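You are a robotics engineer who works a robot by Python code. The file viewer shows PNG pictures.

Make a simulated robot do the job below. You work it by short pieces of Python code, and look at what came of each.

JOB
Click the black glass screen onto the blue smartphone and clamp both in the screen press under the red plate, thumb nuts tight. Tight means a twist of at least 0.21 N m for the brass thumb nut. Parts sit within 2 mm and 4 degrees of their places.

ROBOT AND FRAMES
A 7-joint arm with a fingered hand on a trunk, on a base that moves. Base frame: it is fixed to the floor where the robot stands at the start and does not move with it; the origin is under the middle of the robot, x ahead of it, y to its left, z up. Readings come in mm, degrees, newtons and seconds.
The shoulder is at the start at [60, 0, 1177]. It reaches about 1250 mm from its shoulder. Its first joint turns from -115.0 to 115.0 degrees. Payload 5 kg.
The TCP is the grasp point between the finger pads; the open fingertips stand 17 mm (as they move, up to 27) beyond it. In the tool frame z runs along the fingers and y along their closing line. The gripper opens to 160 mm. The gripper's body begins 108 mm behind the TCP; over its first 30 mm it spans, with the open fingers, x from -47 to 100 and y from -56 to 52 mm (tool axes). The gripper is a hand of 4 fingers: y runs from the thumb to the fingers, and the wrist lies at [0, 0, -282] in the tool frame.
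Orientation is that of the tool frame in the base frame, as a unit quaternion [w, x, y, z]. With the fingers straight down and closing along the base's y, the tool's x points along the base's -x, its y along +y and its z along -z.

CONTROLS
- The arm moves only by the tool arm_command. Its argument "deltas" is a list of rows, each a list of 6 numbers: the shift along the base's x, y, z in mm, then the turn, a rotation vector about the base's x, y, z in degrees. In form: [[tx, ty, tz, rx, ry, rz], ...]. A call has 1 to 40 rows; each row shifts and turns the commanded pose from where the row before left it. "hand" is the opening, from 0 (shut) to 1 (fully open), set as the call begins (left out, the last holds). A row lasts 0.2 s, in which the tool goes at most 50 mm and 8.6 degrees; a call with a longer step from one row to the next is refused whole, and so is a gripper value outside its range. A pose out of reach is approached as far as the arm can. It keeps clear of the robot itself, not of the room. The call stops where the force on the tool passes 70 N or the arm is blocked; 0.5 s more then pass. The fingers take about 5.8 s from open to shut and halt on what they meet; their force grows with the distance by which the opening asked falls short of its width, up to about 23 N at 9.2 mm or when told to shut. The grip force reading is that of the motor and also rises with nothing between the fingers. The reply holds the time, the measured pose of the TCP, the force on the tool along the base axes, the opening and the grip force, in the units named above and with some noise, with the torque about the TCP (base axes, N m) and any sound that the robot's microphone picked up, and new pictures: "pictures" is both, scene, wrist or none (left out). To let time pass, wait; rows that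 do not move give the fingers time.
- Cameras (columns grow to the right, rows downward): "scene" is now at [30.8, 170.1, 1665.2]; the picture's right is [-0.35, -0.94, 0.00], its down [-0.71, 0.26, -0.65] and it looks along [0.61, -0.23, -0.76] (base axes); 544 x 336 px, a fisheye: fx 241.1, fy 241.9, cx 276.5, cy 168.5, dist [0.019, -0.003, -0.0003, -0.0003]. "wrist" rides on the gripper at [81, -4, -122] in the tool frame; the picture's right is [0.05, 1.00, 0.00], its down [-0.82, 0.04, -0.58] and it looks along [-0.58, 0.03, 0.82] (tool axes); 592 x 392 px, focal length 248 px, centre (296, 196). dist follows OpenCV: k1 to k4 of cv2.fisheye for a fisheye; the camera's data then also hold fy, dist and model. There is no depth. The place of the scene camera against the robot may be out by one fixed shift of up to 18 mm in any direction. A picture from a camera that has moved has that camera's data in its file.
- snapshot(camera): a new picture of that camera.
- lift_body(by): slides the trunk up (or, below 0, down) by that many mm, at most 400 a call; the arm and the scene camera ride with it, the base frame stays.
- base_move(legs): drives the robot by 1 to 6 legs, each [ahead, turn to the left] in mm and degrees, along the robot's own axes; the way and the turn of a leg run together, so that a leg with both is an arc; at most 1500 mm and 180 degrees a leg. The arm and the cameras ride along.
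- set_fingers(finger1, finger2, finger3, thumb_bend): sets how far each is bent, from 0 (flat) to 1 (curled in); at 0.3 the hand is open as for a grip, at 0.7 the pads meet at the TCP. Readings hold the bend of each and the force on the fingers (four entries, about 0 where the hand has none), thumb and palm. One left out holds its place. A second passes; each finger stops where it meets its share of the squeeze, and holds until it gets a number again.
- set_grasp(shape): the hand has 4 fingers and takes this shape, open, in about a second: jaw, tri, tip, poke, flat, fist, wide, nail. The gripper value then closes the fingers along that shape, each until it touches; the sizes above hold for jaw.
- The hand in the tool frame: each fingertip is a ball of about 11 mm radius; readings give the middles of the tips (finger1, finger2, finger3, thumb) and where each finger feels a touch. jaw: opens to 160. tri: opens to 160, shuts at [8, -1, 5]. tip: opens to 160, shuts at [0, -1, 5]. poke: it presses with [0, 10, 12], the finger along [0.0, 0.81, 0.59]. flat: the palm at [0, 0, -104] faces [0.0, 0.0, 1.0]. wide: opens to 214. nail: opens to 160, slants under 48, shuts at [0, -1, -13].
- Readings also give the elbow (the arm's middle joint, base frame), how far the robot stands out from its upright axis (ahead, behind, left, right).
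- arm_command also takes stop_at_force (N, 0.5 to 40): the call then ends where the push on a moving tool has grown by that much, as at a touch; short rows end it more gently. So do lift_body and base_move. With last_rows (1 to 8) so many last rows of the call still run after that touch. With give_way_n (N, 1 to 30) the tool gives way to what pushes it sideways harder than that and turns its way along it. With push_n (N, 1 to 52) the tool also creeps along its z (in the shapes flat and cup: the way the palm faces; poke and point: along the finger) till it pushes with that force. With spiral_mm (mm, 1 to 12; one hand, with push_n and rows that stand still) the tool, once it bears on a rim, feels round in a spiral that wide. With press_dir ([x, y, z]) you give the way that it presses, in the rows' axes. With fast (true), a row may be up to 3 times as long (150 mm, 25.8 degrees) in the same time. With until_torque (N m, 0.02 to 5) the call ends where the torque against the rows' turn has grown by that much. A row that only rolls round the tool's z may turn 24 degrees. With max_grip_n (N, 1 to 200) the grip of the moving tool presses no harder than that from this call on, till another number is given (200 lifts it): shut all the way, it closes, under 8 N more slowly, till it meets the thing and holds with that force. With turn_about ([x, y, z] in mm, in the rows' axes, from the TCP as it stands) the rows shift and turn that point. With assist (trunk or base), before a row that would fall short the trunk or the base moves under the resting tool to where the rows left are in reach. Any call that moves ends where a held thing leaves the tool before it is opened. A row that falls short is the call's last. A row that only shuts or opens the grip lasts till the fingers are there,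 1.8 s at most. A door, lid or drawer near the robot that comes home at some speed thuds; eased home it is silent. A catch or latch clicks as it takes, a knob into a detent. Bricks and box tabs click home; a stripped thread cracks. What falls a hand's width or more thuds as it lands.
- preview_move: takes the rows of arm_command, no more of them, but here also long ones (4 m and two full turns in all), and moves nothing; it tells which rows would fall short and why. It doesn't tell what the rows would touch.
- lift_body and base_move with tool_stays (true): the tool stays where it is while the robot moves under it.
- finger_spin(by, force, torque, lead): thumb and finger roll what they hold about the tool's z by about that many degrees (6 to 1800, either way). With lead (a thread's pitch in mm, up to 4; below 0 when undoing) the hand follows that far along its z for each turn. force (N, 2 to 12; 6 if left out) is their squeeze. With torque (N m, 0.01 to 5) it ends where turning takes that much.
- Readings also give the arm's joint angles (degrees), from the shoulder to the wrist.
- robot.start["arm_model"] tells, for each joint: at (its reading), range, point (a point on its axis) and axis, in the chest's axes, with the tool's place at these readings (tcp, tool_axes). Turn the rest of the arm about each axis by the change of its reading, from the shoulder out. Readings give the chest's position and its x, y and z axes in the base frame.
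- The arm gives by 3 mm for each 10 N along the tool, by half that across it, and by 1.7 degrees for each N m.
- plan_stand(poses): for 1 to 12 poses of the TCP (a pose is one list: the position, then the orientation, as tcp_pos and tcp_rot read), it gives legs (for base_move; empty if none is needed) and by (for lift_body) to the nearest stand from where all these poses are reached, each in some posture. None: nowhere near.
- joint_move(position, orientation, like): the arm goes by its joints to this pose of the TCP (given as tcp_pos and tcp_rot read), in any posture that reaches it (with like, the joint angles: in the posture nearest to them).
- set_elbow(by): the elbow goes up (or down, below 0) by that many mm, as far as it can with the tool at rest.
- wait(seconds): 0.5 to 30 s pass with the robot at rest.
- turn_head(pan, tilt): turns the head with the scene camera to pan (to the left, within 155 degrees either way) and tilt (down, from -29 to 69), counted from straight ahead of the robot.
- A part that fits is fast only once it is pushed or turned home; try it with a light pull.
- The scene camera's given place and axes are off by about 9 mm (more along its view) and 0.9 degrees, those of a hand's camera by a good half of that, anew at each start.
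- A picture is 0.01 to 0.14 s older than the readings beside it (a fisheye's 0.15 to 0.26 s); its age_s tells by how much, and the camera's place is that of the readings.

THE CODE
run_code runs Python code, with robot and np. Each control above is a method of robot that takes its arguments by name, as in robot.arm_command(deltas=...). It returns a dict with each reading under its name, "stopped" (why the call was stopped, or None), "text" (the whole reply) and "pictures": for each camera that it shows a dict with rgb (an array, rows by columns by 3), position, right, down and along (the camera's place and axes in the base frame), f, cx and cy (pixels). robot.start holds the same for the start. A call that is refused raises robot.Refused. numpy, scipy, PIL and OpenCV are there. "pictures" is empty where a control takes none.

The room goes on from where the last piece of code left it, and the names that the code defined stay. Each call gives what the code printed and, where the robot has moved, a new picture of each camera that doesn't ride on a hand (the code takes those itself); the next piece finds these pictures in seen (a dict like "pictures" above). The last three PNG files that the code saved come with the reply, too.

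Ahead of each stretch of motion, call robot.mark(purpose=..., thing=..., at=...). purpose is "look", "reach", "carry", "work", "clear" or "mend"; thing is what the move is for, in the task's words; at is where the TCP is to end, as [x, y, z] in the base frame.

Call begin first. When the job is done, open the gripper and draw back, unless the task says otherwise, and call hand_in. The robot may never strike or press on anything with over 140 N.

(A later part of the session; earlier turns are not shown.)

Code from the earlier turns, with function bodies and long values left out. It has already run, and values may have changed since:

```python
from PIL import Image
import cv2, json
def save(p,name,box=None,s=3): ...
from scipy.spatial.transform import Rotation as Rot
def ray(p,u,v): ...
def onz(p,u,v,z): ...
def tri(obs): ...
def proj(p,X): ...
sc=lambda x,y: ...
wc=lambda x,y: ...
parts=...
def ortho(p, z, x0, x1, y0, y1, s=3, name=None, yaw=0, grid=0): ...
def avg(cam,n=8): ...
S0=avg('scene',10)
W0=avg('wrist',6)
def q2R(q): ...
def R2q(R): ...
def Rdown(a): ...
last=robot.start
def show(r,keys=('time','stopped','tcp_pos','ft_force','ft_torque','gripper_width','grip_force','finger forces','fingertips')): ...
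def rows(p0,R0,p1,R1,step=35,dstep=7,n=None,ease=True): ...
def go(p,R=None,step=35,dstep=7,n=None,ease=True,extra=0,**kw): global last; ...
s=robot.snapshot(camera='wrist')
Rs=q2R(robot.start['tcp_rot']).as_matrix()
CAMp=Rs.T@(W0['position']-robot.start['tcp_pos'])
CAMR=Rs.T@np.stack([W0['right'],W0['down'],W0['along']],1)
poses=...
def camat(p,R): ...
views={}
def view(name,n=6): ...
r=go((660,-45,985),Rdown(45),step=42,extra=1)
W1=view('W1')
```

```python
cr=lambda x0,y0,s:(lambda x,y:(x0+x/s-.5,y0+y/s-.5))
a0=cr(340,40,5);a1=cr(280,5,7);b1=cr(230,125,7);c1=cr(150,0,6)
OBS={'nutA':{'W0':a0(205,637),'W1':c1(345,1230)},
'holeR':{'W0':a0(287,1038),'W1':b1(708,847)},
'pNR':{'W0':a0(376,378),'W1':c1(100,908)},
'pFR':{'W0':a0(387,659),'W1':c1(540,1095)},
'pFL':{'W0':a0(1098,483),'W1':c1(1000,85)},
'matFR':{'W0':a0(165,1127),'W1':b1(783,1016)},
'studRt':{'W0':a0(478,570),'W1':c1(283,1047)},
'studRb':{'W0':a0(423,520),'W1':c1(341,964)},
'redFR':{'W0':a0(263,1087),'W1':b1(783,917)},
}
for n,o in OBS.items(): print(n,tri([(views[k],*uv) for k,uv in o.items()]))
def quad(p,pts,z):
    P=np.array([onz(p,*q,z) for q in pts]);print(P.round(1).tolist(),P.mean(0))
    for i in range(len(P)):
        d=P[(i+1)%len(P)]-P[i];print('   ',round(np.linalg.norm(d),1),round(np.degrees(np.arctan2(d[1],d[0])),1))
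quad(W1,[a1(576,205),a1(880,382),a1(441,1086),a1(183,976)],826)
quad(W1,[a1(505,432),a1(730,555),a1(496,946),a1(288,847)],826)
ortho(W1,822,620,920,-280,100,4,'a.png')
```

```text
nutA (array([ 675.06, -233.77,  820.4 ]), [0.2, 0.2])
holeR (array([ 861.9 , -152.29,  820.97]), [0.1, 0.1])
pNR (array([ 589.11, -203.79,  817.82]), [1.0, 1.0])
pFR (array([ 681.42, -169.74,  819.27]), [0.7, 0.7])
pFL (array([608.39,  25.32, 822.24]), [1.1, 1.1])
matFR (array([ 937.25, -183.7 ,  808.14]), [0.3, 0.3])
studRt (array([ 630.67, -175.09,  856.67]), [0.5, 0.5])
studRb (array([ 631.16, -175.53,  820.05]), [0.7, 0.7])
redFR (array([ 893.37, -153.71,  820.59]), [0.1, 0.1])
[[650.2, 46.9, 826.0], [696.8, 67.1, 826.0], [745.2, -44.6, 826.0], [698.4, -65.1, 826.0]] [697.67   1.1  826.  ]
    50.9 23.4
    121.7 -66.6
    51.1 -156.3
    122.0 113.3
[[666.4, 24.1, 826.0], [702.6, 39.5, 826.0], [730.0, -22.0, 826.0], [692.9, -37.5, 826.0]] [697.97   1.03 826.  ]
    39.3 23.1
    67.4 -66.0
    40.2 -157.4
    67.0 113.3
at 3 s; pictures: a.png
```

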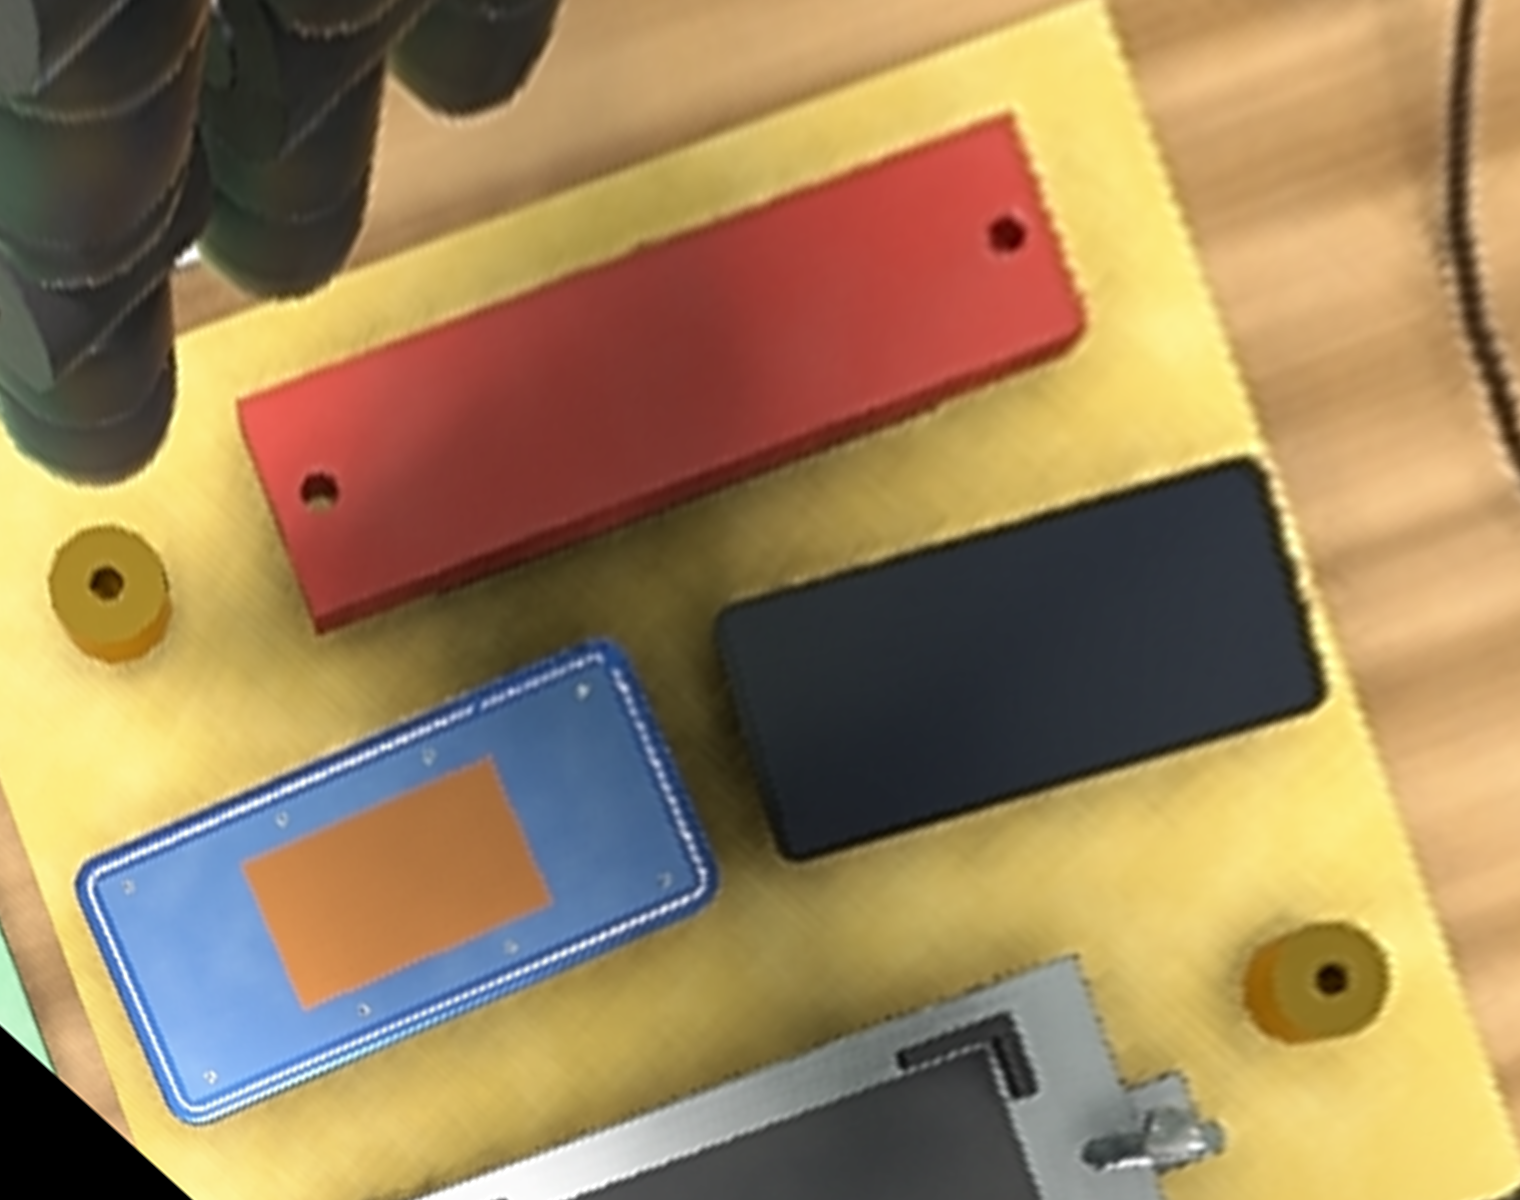

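```python
r=go((728,-100,912),Rdown(24),step=18,dstep=3.5,extra=1,hand=0.62);show(r)
W2=view('W2');save(W2,'a.png',None,2.5)
```

```text
{'time': 5.5, 'stopped': None, 'tcp_pos': [727.0, -100.2, 912.6], 'ft_force': [-0.6, 0.2, 0.3], 'ft_torque': [0.01, 0.0, 0.0], 'gripper_width': 99.0, 'grip_force': 0.1, 'finger forces': [0.1, 0.1, 0.0, 0.0, 0.1, 0.0], 'fingertips': [[30.4, 60.5, 6.0], [0.2, 59.8, 5.7], [-30.0, 59.9, 6.5], [-0.6, -61.9, 3.9]]} head 24.24 zaxis [0.0006, -0.0028, -1.0]
at 6 s; pictures: scene, a.png
```

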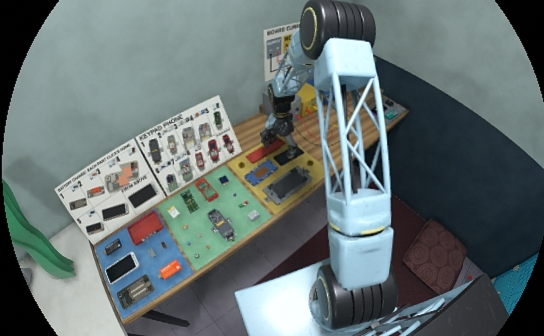

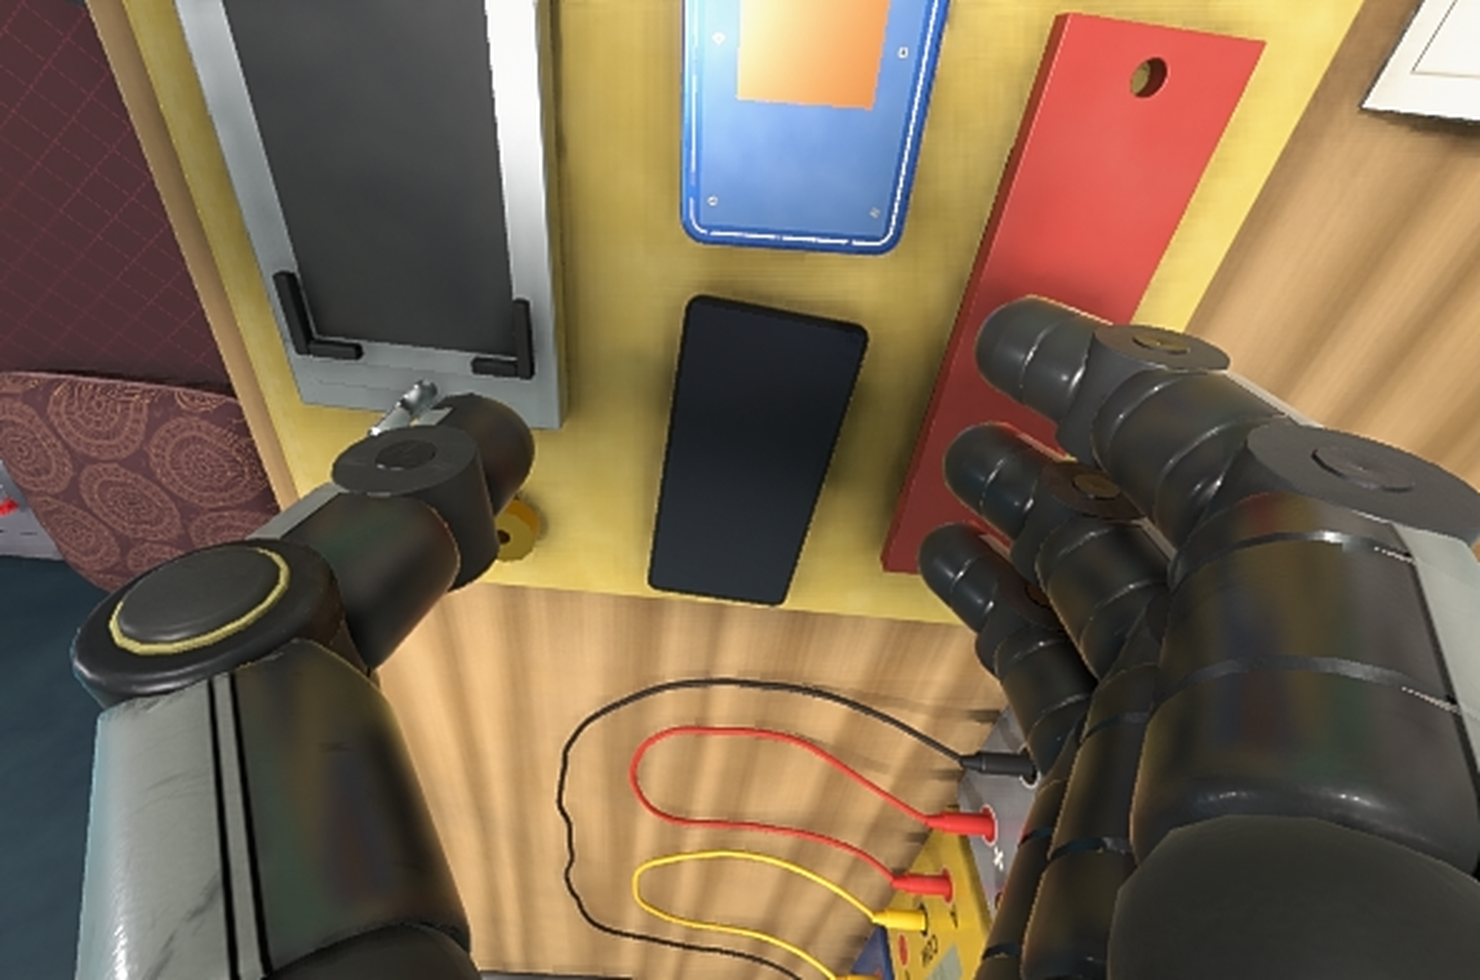

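```python
def saveg(p,name,box,s,g=0.55):
    q=dict(p);q['rgb']=(255*(np.asarray(p['rgb'])/255.)**g).astype(np.uint8);save(q,name,box,s)
save(W2,'a.png',(260,0,390,140),9)
saveg(W2,'b.png',(245,105,385,255),8)
save(W2,'c.png',(90,90,240,240),8)
```

```text
at 6 s; pictures: a.png, b.png, c.png
```

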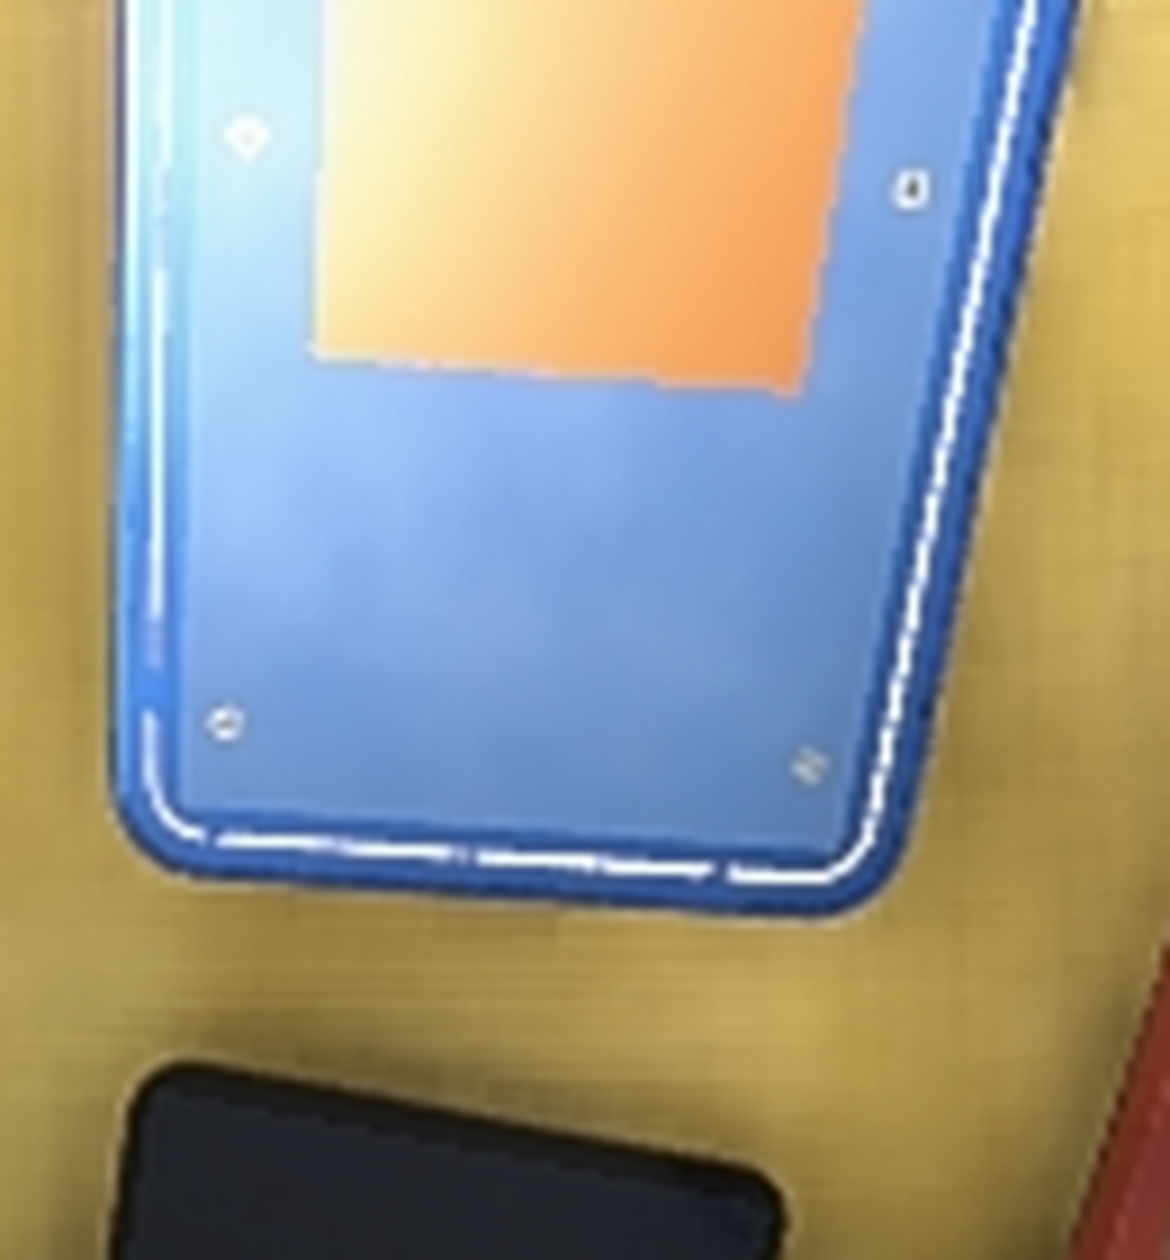

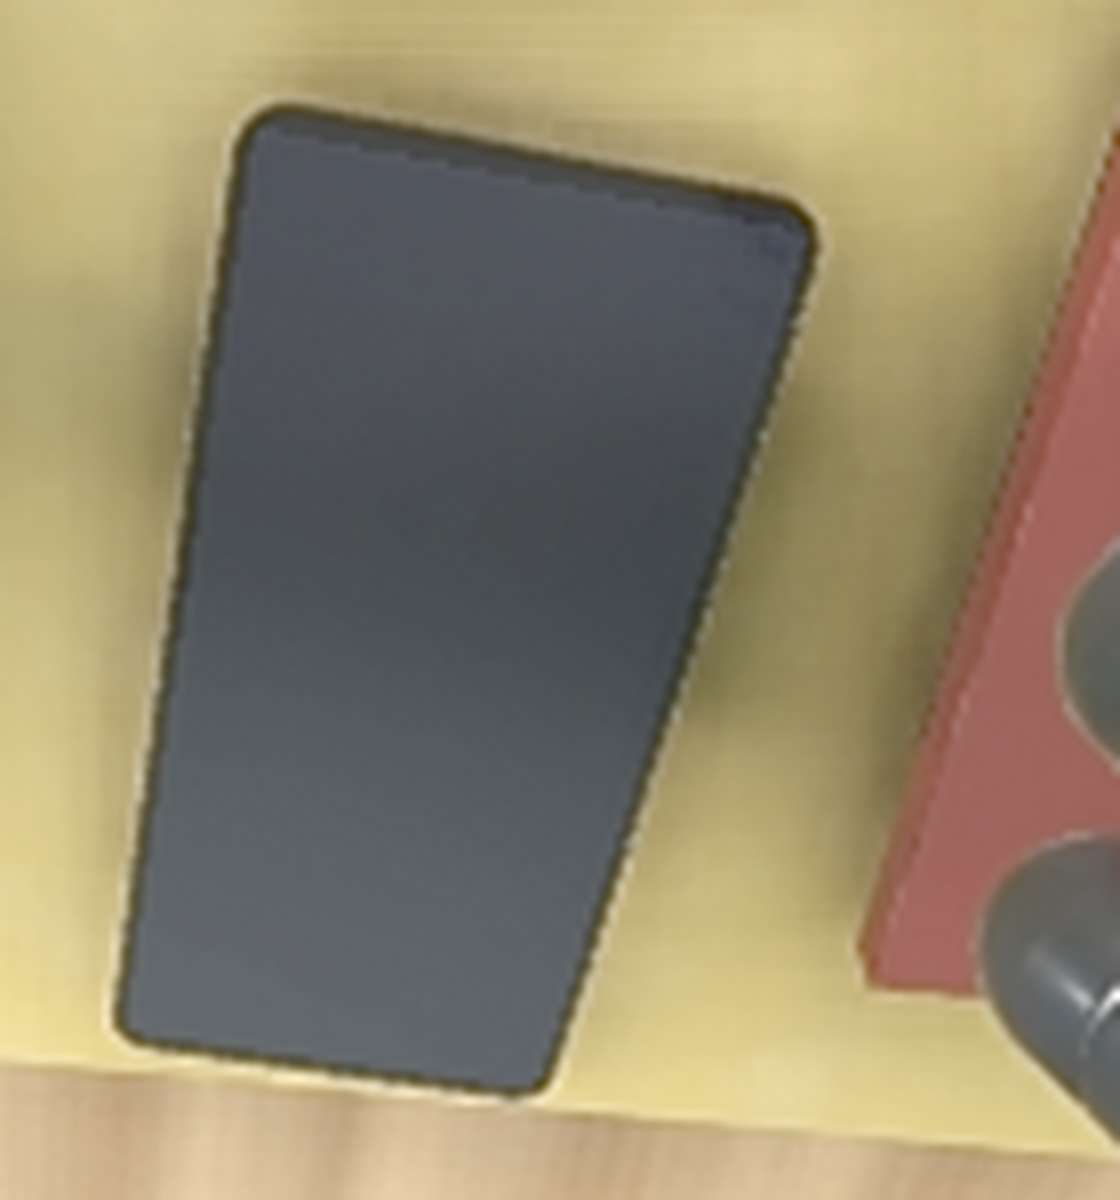

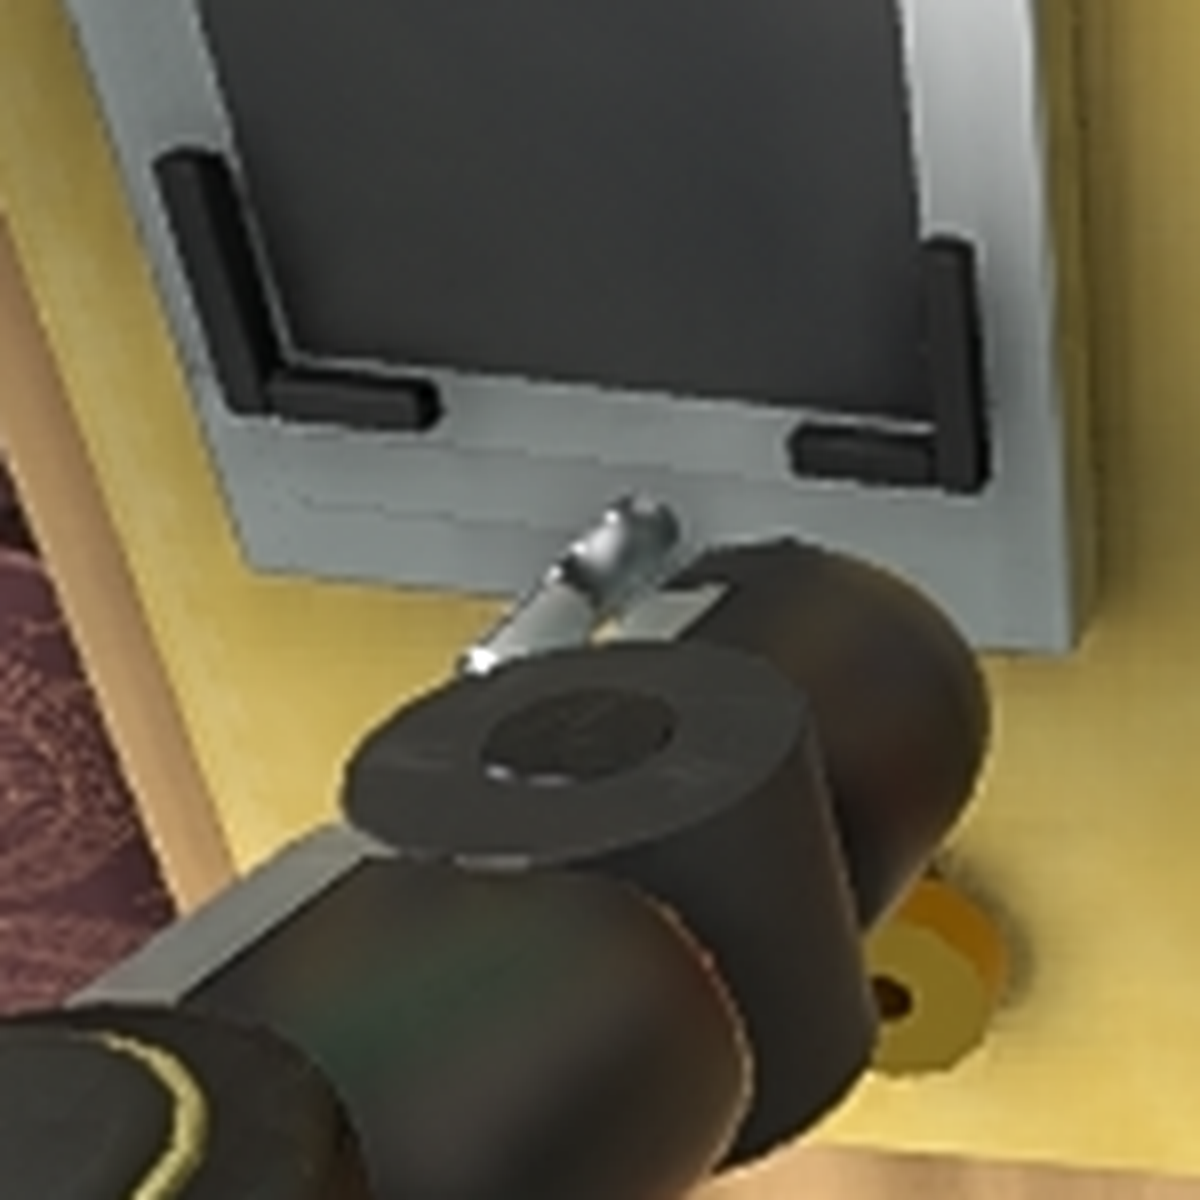

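```python
from scipy.optimize import least_squares
from scipy.ndimage import map_coordinates
a2=cr(260,0,9);b2=cr(245,105,8);c2=cr(90,90,8);f25=cr(0,0,2.5)
OBS['nutA']['W2']=c2(889,999);OBS['pNR']['W2']=c2(246,568);OBS['pFR']['W2']=c2(1072,655);OBS['studRb']['W2']=c2(645,525)
OBS.update({'s1':{'W1':a1(183,976),'W2':a2(226,722)},'s2':{'W1':a1(441,1086),'W2':a2(809,765)},'s3':{'W1':a1(296,755),'W2':a2(247,136)},'s4':{'W1':a1(568,884),'W2':a2(911,188)},
'o1':{'W1':a1(288,847),'W2':a2(312,357)},'o2':{'W1':a1(496,946),'W2':a2(802,395)},'holeL':{'W1':a1(904,1051),'W2':f25(1149,77)}})
for n,o in OBS.items(): print(n,tri([(views[k],*uv) for k,uv in o.items()]))
def mask(v,polys,s):
    m=np.ones((392,592),np.uint8)
    for P in polys: cv2.fillPoly(m,[np.round(np.array(P)/s).astype(np.int32)],0)
    views[v]['mask']=cv2.erode(m,np.ones((7,7),np.uint8),borderValue=0,borderType=cv2.BORDER_CONSTANT)
mopen=[[(100,980),(140,600),(215,450),(310,388),(400,395),(420,650),(485,980)],[(980,980),(1025,540),(1065,440),(1110,340),(1170,298),(1320,355),(1480,490),(1480,980)]]
mask('W0',mopen,2.5);mask('W1',mopen,2.5)
mask('W2',[[(70,980),(70,640),(330,470),(365,420),(420,375),(490,390),(540,440),(500,560),(390,680),(480,980)],[(1050,980),(915,560),(940,460),(975,330),(1030,292),(1220,340),(1480,480),(1480,980)]],2.5)
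# boxes: cx,cy,heading(of the short axis),W,L,z0,z1
BOX={'mat':[717,-83,20.3,355,340,809,809.5],'red':[831,-68,20.4,54,203,809,820],'screen':[755,-155,16.3,65,142,809,814],
'phone':[700,1,23.3,71,149,811,817],'orange':[700,1,23.3,41,69,818,818],'press':[598,-89,20.4,98,207,809,820],'pad':[598,-89,20.4,71,149,820,820]}
FLAT={'mat','orange','pad'};TOPONLY={'press'}
USE={n:['W0','W1','W2'] for n in BOX};USE['orange']=['W1','W2'];USE['phone']=['W1','W2']
CAL=np.zeros(7);VC={}
def cam(v,cal=None,vc=None):
    p=views[v] if isinstance(v,str) else v
    cal=CAL if cal is None else cal
    if vc is None: vc=VC.get(v,np.zeros(6)) if isinstance(v,str) else np.zeros(6)
    C=np.stack([p['right'],p['down'],p['along']],1);T=C@CAMR.T
    C2=Rot.from_rotvec(np.radians(vc[3:])).as_matrix()@C@Rot.from_rotvec(np.radians(cal[3:6])).as_matrix()
    return dict(rgb=p['rgb'],position=p['position']+T@cal[:3]+vc[:3],right=C2[:,0],down=C2[:,1],along=C2[:,2],f=p['f']*(1+cal[6]/100),cx=p['cx']-.5,cy=p['cy']-.5)
def side(b,k,top):
    a=np.radians(b[2]);u=np.array([np.cos(a),np.sin(a),0]);v=np.array([-np.sin(a),np.cos(a),0])
    n,t,h,l=[(u,v,b[3],b[4]),(v,u,b[4],b[3]),(-u,v,b[3],b[4]),(-v,u,b[4],b[3])][k]
    c=np.array([b[0],b[1],b[6] if top else b[5]])+n*h/2
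    return c,n,t,l
def edgepts(v,c,A,B,rng=3,sp=4,minc=25):
    im=np.asarray(views[v]['rgb'],float);m=views[v].get('mask')
    ts=np.linspace(0,1,200);P=A+(B-A)*ts[:,None];P=P[(P-c['position'])@c['along']>20]
    if len(P)<2: return np.zeros((0,2))
    a,b=proj(c,[P[0],P[-1]]);L=np.linalg.norm(b-a);t=(b-a)/L;n=np.array([-t[1],t[0]]);out=[]
    ss=np.arange(-rng-1.5,rng+1.51,.25)
    for d in np.arange(0,min(L,3000),sp):
        q=a+t*d
        if not(5<q[0]<586 and 5<q[1]<386): continue
        if m is not None and not m[int(q[1]),int(q[0])]: continue
        G=q+ss[:,None,None]*n+np.arange(-1.5,1.6,1)[None,:,None]*t
        pr=np.stack([map_coordinates(im[...,ch],[G[...,1],G[...,0]],order=1,mode='nearest').mean(1) for ch in range(3)],1)
        g=np.linalg.norm(pr[6:]-pr[:-6],axis=1);s=ss[3:-3];i=g.argmax()
        if g[i]<minc or i<3 or i>len(g)-4: continue
        w=np.clip(g[i-3:i+4]-g[i]*.6,0,None);out.append(q+n*(s[i-3:i+4]@w/w.sum()))
    return np.array(out).reshape(-1,2)
def collect(rng):
    E=[]
    for n,b in BOX.items():
        for v in USE[n]:
            c=cam(v)
            for k in range(4):
                if (n,v,k) in SKIP: continue
                C,nn,t,l=side(b,k,True);top=n in FLAT or (c['position']-C)@nn<0
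                if n in TOPONLY and not top: continue
                C,nn,t,l=side(b,k,top);mg={'pad':24,'phone':10,'screen':8}.get(n.split('_')[0],3)
                e=edgepts(v,c,C-t*(l/2-mg),C+t*(l/2-mg),rng)
                if len(e)>=2: E.append((n,v,k,top,e))
    return E
SKIP=set();PRI=[]
def lineres(c,C,t,e):
    N=np.cross(C-c['position'],t);l=np.array([N@c['right'],N@c['down'],N@c['along']])
    return ((e[:,0]-c['cx'])*l[0]+(e[:,1]-c['cy'])*l[1]+c['f']*l[2])/np.hypot(l[0],l[1])
PT={}
def solve(rng=3,verbose=True):
    global CAL,E
    E=collect(rng);vs=sorted({v for n in BOX for v in USE[n]}|{v for o in OBS.values() for v in o});bs=list(BOX);ps=[n for n in OBS if len(OBS[n])>1]
    for n in ps:
        if n not in PT: PT[n]=tri([(cam(k),*uv) for k,uv in OBS[n].items()])[0]
    x0=np.r_[CAL,np.concatenate([VC.get(v,np.zeros(6)) for v in vs]),np.concatenate([BOX[n] for n in bs]),np.concatenate([PT[n] for n in ps])]
    def unpack(x):
        i=7;V={};B={};P={}
        for v in vs: V[v]=x[i:i+6];i+=6
        for n in bs: B[n]=x[i:i+7];i+=7
        for n in ps: P[n]=x[i:i+3];i+=3
        return x[:7],V,B,P
    rob=lambda r:np.sign(r)*np.sqrt(2*np.log1p(r*r/2))
    def fun(x):
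        cal,V,B,P=unpack(x);cs={v:cam(v,cal,V[v]) for v in vs}
        R=[cal/np.array([3,3,3,.4,.4,.4,.3])]+[V[v]/np.array([.4,.4,.4,.08,.08,.08]) for v in vs]
        for n,v,k,top,e in E:
            C,nn,t,l=side(B[n],k,top);R.append(rob(lineres(cs[v],C,t,e)/.3)*min(1,np.sqrt(5/len(e))))
        for n in ps:
            for v,uv in OBS[n].items(): R.append(rob((proj(cs[v],P[n])[0]-uv)/.4))
        for n in bs:
            R.append((B[n]-BOX[n])/30)
            if n in FLAT: R.append([B[n][5]-B[n][6]])
        for f in PRI: R.append(np.atleast_1d(f(B,P,cal,cs)))
        return np.concatenate(R)
    s=least_squares(fun,x0,max_nfev=30);CAL,V,B,P=unpack(s.x);VC.update(V);BOX.update(B);PT.update(P)
    if verbose:
        sd=unpack(np.sqrt(np.diag(np.linalg.pinv(s.jac.T@s.jac))))
        print('cost',s.cost,'CAL',CAL,sd[0])
        for v in vs: print(v,VC[v])
        for n in bs: print(n,BOX[n],sd[2][n])
        for n in ps: print(n,PT[n],sd[3][n])
def overlay(v,name,s=2.5):
    im=cv2.resize(np.asarray(views[v]['rgb']),None,fx=s,fy=s,interpolation=cv2.INTER_CUBIC);c=cam(v)
    for n,vv,k,top,e in E:
        if vv!=v: continue
        C,nn,t,l=side(BOX[n],k,top);r=lineres(c,C,t,e)
        for q,rr in zip(e,r): cv2.circle(im,tuple(int(round(z)) for z in (q+.5)*s-.5),2,(0,255,0) if abs(rr)<.5 else (255,0,255),-1)
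    Image.fromarray(im).save(name)
solve(6,False);solve(4,False);solve(2.5)
overlay('W0','a.png');overlay('W1','b.png');overlay('W2','c.png')
```

```text
nutA (array([ 675.5 , -234.06,  820.56]), [0.7, 0.3, 1.1])
holeR (array([ 861.9 , -152.29,  820.97]), [0.1, 0.1])
pNR (array([ 589.03, -204.14,  818.57]), [1.1, 1.1, 0.8])
pFR (array([ 681.72, -169.93,  819.3 ]), [1.0, 0.4, 0.7])
pFL (array([608.39,  25.32, 822.24]), [1.1, 1.1])
matFR (array([ 937.25, -183.7 ,  808.14]), [0.3, 0.3])
studRt (array([ 630.67, -175.09,  856.67]), [0.5, 0.5])
studRb (array([ 631.26, -175.66,  820.11]), [0.8, 0.5, 0.3])
redFR (array([ 893.37, -153.71,  820.59]), [0.1, 0.1])
s1 (array([700.11, -66.17, 821.26]), [0.2, 0.2])
s2 (array([748.32, -45.62, 820.05]), [0.1, 0.1])
s3 (array([683.49, -27.62, 821.33]), [0.1, 0.1])
s4 (array([731.14,  -6.94, 821.64]), [0.2, 0.2])
o1 (array([694.55, -38.23, 821.02]), [0.0, 0.0])
o2 (array([731.05, -22.26, 823.75]), [0.0, 0.0])
holeL (array([796.86,  20.3 , 822.63]), [0.2, 0.2])
cost 103.9168930537502 CAL [-3.93  0.5   0.03  0.38 -0.33 -0.03 -0.05] [1.51 1.57 2.82 0.08 0.13 0.18 0.25]
W0 [ 0.06  0.07  0.04  0.01 -0.01  0.04]
W1 [-0.1   0.    0.31 -0.04 -0.01 -0.02]
W2 [ 0.04 -0.07 -0.36  0.05  0.02 -0.02]
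mat [710.99 -87.94  20.21 357.87 341.79 806.71 806.71] [1.31 1.35 0.22 1.43 1.26 3.13 2.97]
red [831.77 -72.27  20.3   58.87 200.3  813.02 820.38] [1.29 1.26 0.25 0.66 0.98 3.05 3.02]
screen [ 759.18 -160.74   16.24   68.03  145.92  815.79  816.8 ] [1.04 1.06 0.25 0.36 0.67 3.   2.97]
phone [699.26  -2.56  23.26  67.19 141.35 819.42 825.52] [1.57 1.56 0.27 0.51 0.7  3.47 3.13]
orange [700.33  -1.7   23.31  39.88  67.62 822.52 822.52] [1.56 1.56 0.31 0.23 0.3  3.18 3.02]
press [601.01 -91.42  20.37  97.67 207.29 809.   821.25] [ 1.49  1.54  0.23  0.43  0.78 30.    2.96]
pad [600.83 -91.53  20.21  71.41 149.1  821.16 821.16] [1.49 1.53 0.25 0.28 0.53 3.11 2.95]
nutA [ 676.44 -235.81  821.33] [1.14 1.2  3.03]
holeR [ 862.29 -154.88  820.56] [1.4  1.14 3.11]
pNR [ 590.11 -205.95  820.12] [1.37 1.41 3.01]
pFR [ 682.8  -172.05  819.98] [1.19 1.24 3.03]
pFL [610.68  22.74 822.13] [1.77 1.81 3.07]
matFR [ 937.11 -186.23  807.62] [1.65 1.15 3.18]
studRt [ 632.12 -177.29  857.6 ] [1.29 1.34 2.99]
studRb [ 632.38 -177.61  821.02] [1.29 1.33 3.01]
redFR [ 893.63 -156.34  820.06] [1.5  1.15 3.12]
s1 [700.85 -68.34 822.63] [1.41 1.44 3.54]
s2 [748.72 -48.1  821.33] [1.63 1.41 3.87]
s3 [684.42 -30.06 822.55] [1.51 1.52 3.31]
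s4 [731.89  -9.61 822.66] [1.6  1.52 3.49]
o1 [695.4  -40.66 822.24] [1.47 1.48 3.4 ]
o2 [731.74 -24.93 824.72] [1.57 1.47 3.55]
holeL [797.49  17.3  822.99] [2.05 1.6  3.73]
at 6 s; pictures: a.png, b.png, c.png
```

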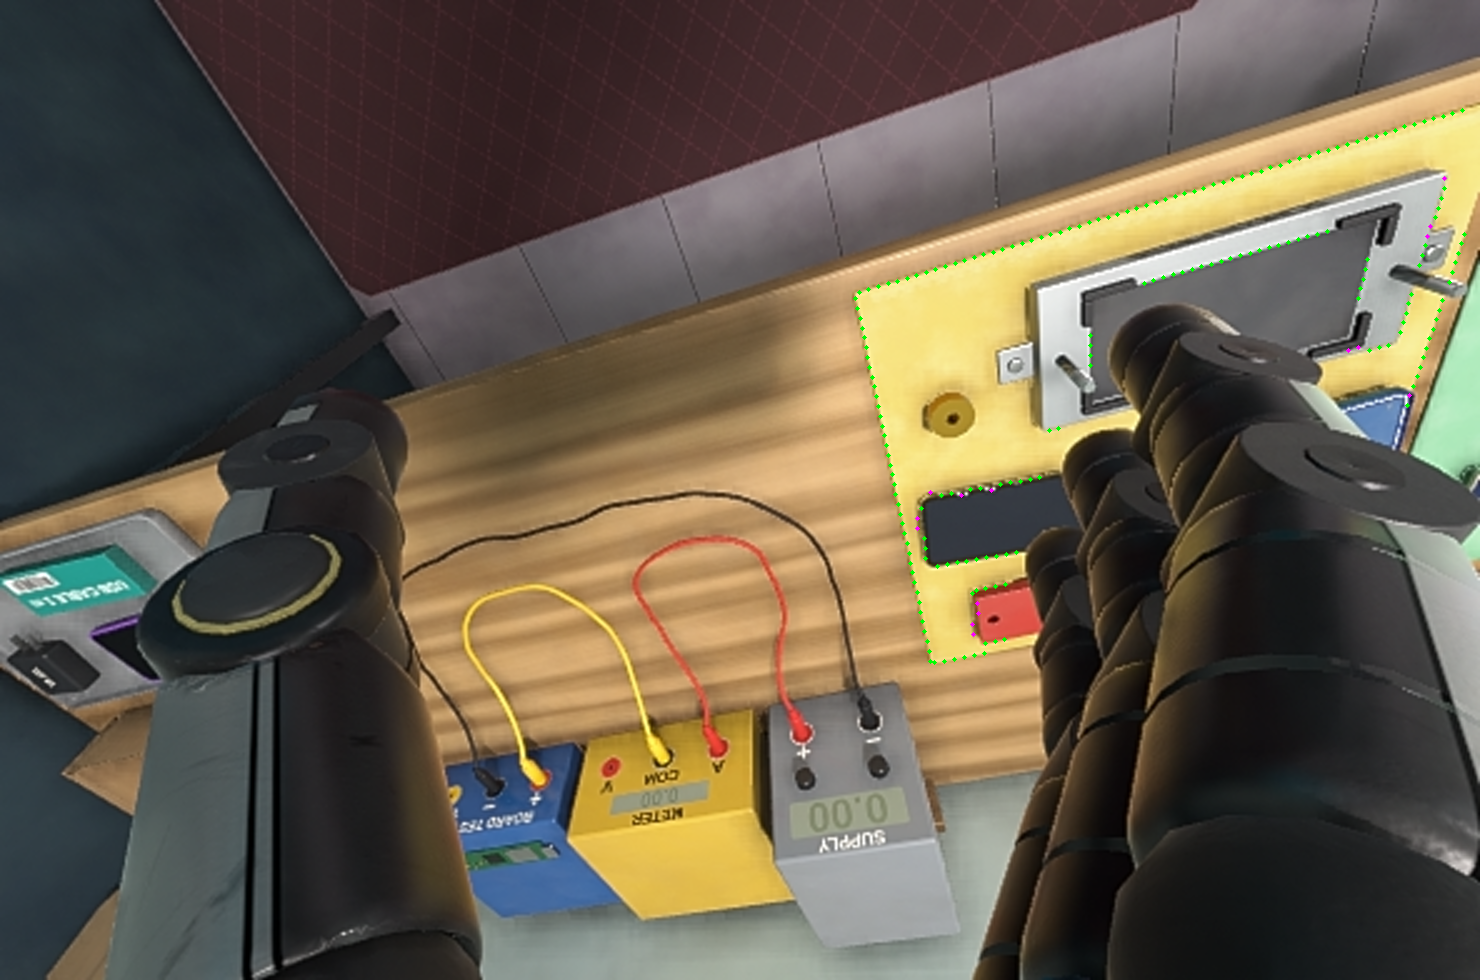

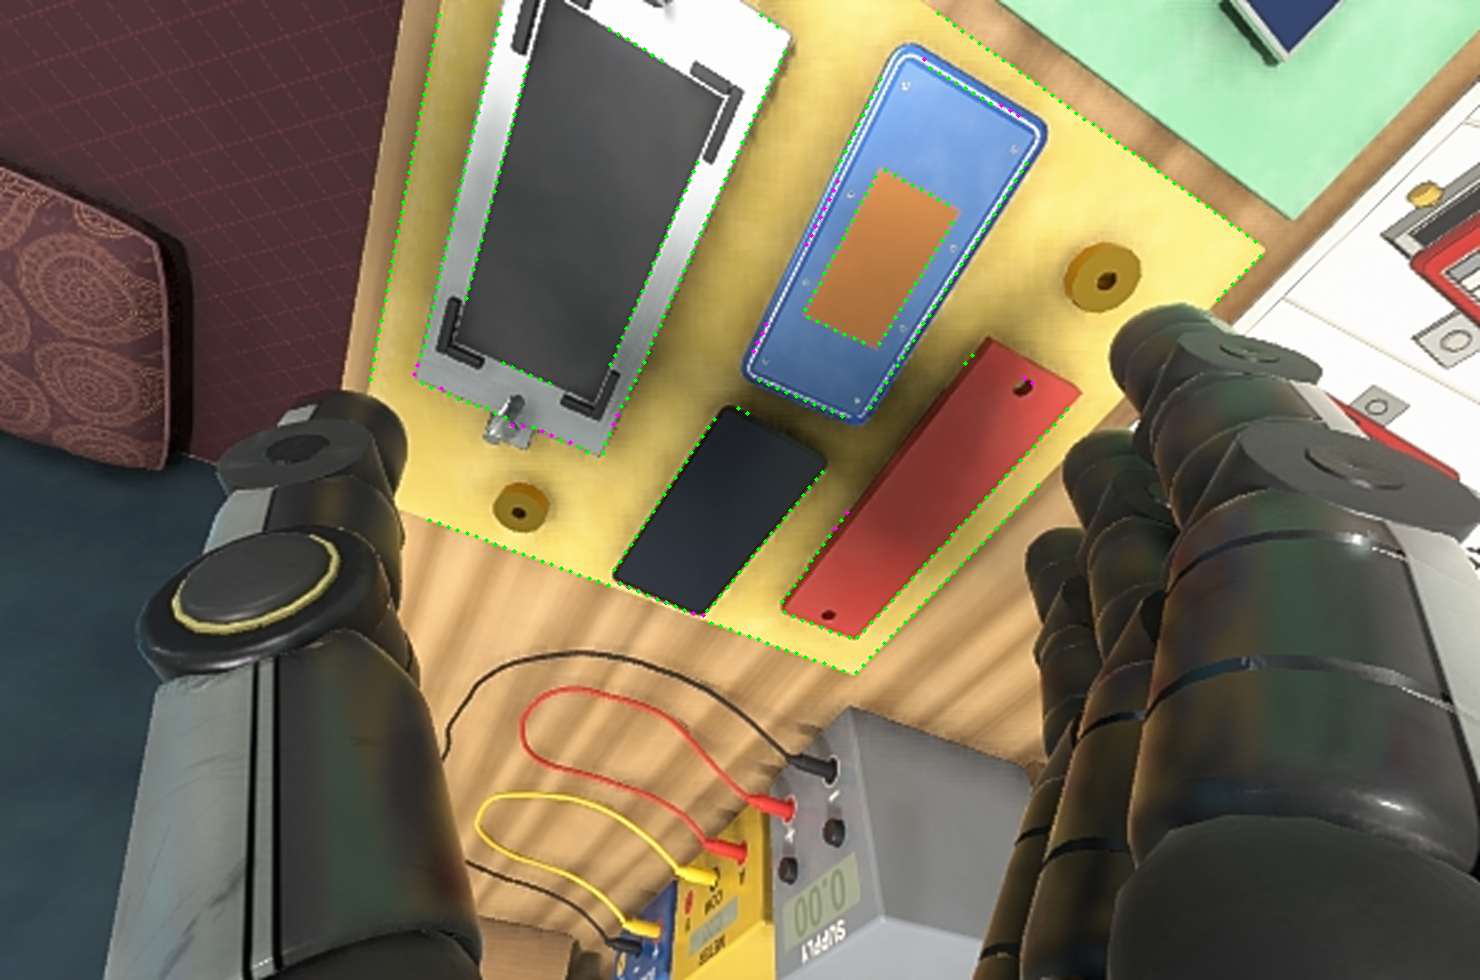

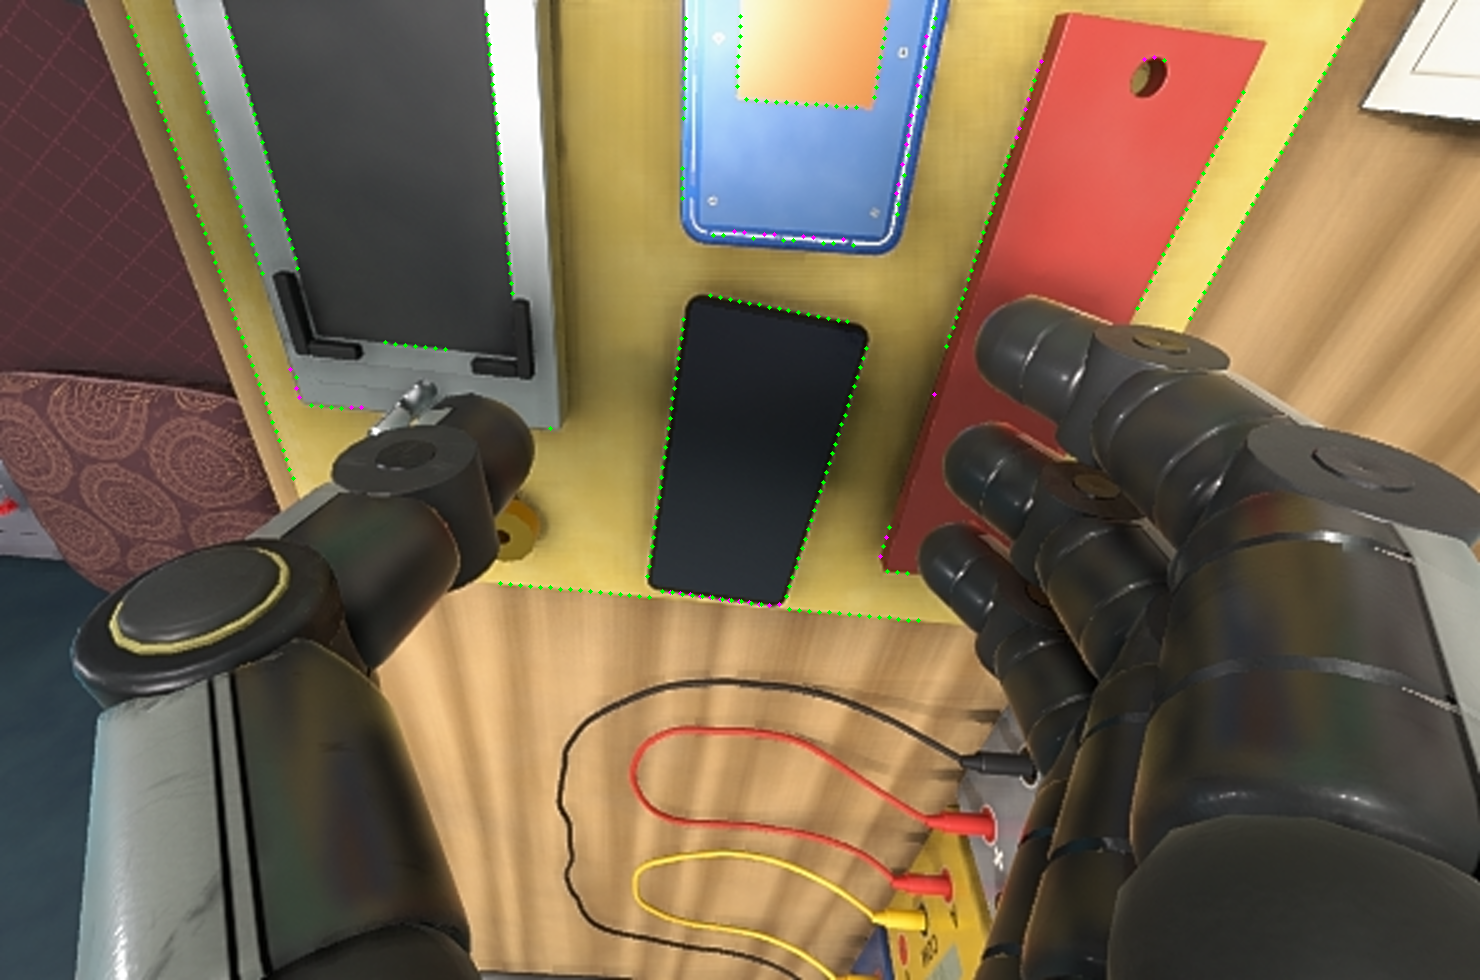

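```python
def feat(v,n):
    im=np.asarray(views[v]['rgb'],float);R,G,B=im[...,0],im[...,1],im[...,2];n=n.split('_')[0]
    if n=='phone': return (R-B)[...,None],1
    if n=='red': return (G)[...,None],1
    if n=='screen': return (R+G)[...,None]/1.5,1
    return im,0
def edgepts(v,c,A,B,rng=3,sp=4,minc=18,name=''):
    im,sg=feat(v,name);m=views[v].get('mask')
    ts=np.linspace(0,1,200);P=A+(B-A)*ts[:,None];P=P[(P-c['position'])@c['along']>20]
    if len(P)<2: return np.zeros((0,2))
    a,b=proj(c,[P[0],P[-1]]);L=np.linalg.norm(b-a);t=(b-a)/L;n=np.array([-t[1],t[0]]);out=[]
    if sg:
        ctr=proj(c,[[BOX[name][0],BOX[name][1],A[2]]])[0]
        if (a-ctr)@n<0: n=-n
    ss=np.arange(-rng-1.5,rng+1.51,.25)
    for d in np.arange(0,min(L,3000),sp):
        q=a+t*d
        if not(5<q[0]<586 and 5<q[1]<386): continue
        if m is not None and not m[int(q[1]),int(q[0])]: continue
        G=q+ss[:,None,None]*n+np.arange(-1.5,1.6,1)[None,:,None]*t
        pr=np.stack([map_coordinates(im[...,ch],[G[...,1],G[...,0]],order=1,mode='nearest').mean(1) for ch in range(im.shape[2])],1)
        g=(pr[6:]-pr[:-6])[:,0] if sg else np.linalg.norm(pr[6:]-pr[:-6],axis=1)
        s=ss[3:-3];i=g.argmax()
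        if g[i]<minc or i<3 or i>len(g)-4: continue
        w=np.clip(g[i-3:i+4]-g[i]*.6,0,None);out.append(q+n*(s[i-3:i+4]@w/w.sum()))
    return np.array(out).reshape(-1,2)
def collect(rng):
    E=[]
    for n,b in BOX.items():
        for v in USE[n]:
            c=cam(v)
            for k in range(4):
                if (n,v,k) in SKIP: continue
                C,nn,t,l=side(b,k,True);top=n in FLAT or (c['position']-C)@nn<0
                if n in TOPONLY and not top: continue
                C,nn,t,l=side(b,k,top);mg={'pad':24,'phone':10,'screen':8}.get(n.split('_')[0],3)
                e=edgepts(v,c,C-t*(l/2-mg),C+t*(l/2-mg),rng,name=n)
                if len(e)>=2: E.append((n,v,k,top,e))
    return E
BOX['phone']=np.array([700.3,-1.7,23.3,71.4,149,814,822]);BOX['red']=np.array([830,-68.5,20.3,58.9,207,813,821])
SKIP|={('screen','W1',3),('screen','W2',3)}
def tipedge(v,i,angs,ctr,rad):
    p=views[v];c=cam(v,vc=np.zeros(6));C=np.stack([p['right'],p['down'],p['along']],1);T=C@CAMR.T;tcp=p['position']-T@CAMp
    X=tcp+T@np.array(ctr);d=X-c['position'];D=np.linalg.norm(d);d/=D
    e1=c['right']-d*(d@c['right']);e1/=np.linalg.norm(e1);e2=np.cross(d,e1);im=np.asarray(p['rgb'],float);out=[]
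    for a in np.radians(angs):
        rs=np.arange(rad-4,rad+4,.1);G=proj(c,X+rs[:,None]*(np.cos(a)*e1-np.sin(a)*e2))
        pr=map_coordinates(im[...,0],[G[:,1],G[:,0]],order=1);g=pr[8:]-pr[:-8];j=g.argmax()
        if g[j]>20 and 4<=j<len(g)-5:
            w=np.clip(g[j-4:j+5]-.6*g[j],0,None);out.append(w@G[j:j+9]/w.sum())
    return v,i,X,np.array(out)
TE=[tipedge('W2',0,range(90,240,8),(30,60.1,6.1),10.6),tipedge('W2',1,range(90,220,8),(0,60.1,6.1),10.6),tipedge('W2',2,range(90,210,8),(-30,60.1,6.1),10.6),tipedge('W2',3,range(-25,110,8),(0,-61.9,3.9),12.4)]
for v in('W0','W1'):
    TE+=[tipedge(v,0,range(70,200,8),(30,90.2,6.4),10.6),tipedge(v,1,range(80,200,8),(0,90.2,6.4),10.6),tipedge(v,3,range(-15,50,8),(0,-92,3.8),12.4)]
TE+=[tipedge('W1',2,range(80,190,8),(-30,90.2,6.4),10.6)]
TE=[t for t in TE if not (t[0]=='W0' and t[1] in(0,3))]
def tipd(cal):
    out=[]
    for v,i,X,e in TE:
        c=cam(v,cal,np.zeros(6));D=((e[:,0]-c['cx'])/c['f'])[:,None]*c['right']+((e[:,1]-c['cy'])/c['f'])[:,None]*c['down']+c['along'];D/=np.linalg.norm(D,axis=1)[:,None]
        out.append(np.linalg.norm(np.cross(D,X-c['position']),axis=1))
    return out
solve(4,False);solve(2.5)
for t,d in zip(TE,tipd(CAL)): print(t[:2],d)
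overlay('W1','b.png');overlay('W2','c.png')
```

```text
cost 64.52088991929185 CAL [-3.96  0.44  0.03  0.39 -0.33 -0.02 -0.09] [1.52 1.55 2.82 0.08 0.13 0.18 0.25]
W0 [0.06 0.07 0.01 0.   0.   0.04]
W1 [-0.1   0.02  0.35 -0.03 -0.01 -0.02]
W2 [ 0.04 -0.08 -0.36  0.04  0.01 -0.03]
mat [710.92 -87.88  20.19 358.02 341.95 806.67 806.67] [1.32 1.35 0.22 1.44 1.28 3.13 2.97]
red [831.03 -69.06  20.33  59.57 208.79 812.76 819.28] [1.27 1.27 0.24 0.6  0.86 3.03 2.98]
screen [ 759.1  -160.77   16.2    68.03  145.92  815.74  816.8 ] [1.04 1.07 0.25 0.44 0.68 3.   3.03]
phone [699.86  -1.6   23.44  70.79 148.2  819.04 825.86] [1.56 1.57 0.25 0.48 0.69 3.26 3.1 ]
orange [700.31  -1.64  23.25  39.91  67.71 822.4  822.4 ] [1.56 1.57 0.31 0.23 0.3  3.17 3.01]
press [600.91 -91.38  20.35  97.69 207.42 809.   821.24] [ 1.5   1.54  0.23  0.43  0.8  30.    2.96]
pad [600.73 -91.49  20.2   71.43 149.17 821.14 821.14] [1.5  1.52 0.25 0.29 0.54 3.11 2.95]
nutA [ 676.31 -235.82  821.32] [1.15 1.19 3.02]
holeR [ 862.25 -154.86  820.51] [1.41 1.14 3.11]
pNR [ 589.96 -205.95  820.1 ] [1.39 1.41 3.  ]
pFR [ 682.69 -172.05  819.99] [1.2  1.24 3.02]
pFL [610.59  22.84 822.13] [1.78 1.81 3.07]
matFR [ 937.09 -186.22  807.56] [1.65 1.15 3.18]
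studRt [ 632.01 -177.27  857.57] [1.3  1.33 2.99]
studRb [ 632.26 -177.6   821.01] [1.3  1.33 3.01]
redFR [ 893.6  -156.33  820.01] [1.5  1.15 3.12]
s1 [700.8  -68.36 822.51] [1.41 1.44 3.53]
s2 [748.75 -48.12 821.12] [1.62 1.41 3.87]
s3 [684.38 -30.05 822.39] [1.5  1.52 3.31]
s4 [731.92  -9.58 822.41] [1.59 1.53 3.47]
o1 [695.36 -40.66 822.08] [1.47 1.48 3.4 ]
o2 [731.76 -24.93 824.49] [1.56 1.47 3.55]
holeL [797.71  17.38 822.57] [1.99 1.61 3.7 ]
('W2', 0) [ 7.94  8.41  8.45  8.58  8.81  9.21  9.44  9.85 10.21 10.51 10.72 11.15
 11.53 11.93 12.15 12.44 12.36 12.31 12.34]
('W2', 1) [ 7.7   7.88  8.1   8.23  8.66  8.89  9.25  9.57  9.8  10.36 10.96 11.33
 11.49 11.75 12.17 12.36 12.29]
('W2', 2) [ 7.77  7.92  7.69  8.    8.21  8.69  9.13  9.58 10.22 10.5  10.9  11.28
 11.59 11.88 12.23]
('W2', 3) [11.65 11.51 11.19 10.77 10.52 10.25  9.87  9.73  9.48  9.42  9.29  9.33
  9.37  9.58  9.87 10.4  11.2 ]
('W0', 1) [ 8.35  8.27  8.01  8.17  8.54  8.59  8.86  9.07  9.64 10.13 10.55 10.96
 11.17 11.58 11.72]
('W1', 0) [ 8.36  8.41  8.69  8.48  8.42  8.8   8.9   9.16  9.44  9.75 10.07 10.42
 10.7  11.07 11.37 11.52 11.69]
('W1', 1) [ 7.8   7.76 12.81 11.42 10.49  9.81  9.35  9.15  9.65 10.16 10.55 10.94
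 11.28 11.65 11.87]
('W1', 3) [10.94 10.62 10.25 10.14  9.89  9.79  9.64  9.52  9.45]
('W1', 2) [ 7.67  7.61  7.7   7.92  8.32  8.51  8.97  9.26  9.62  9.99 10.5  11.23
 11.41 11.75]
at 6 s; pictures: b.png, c.png
```

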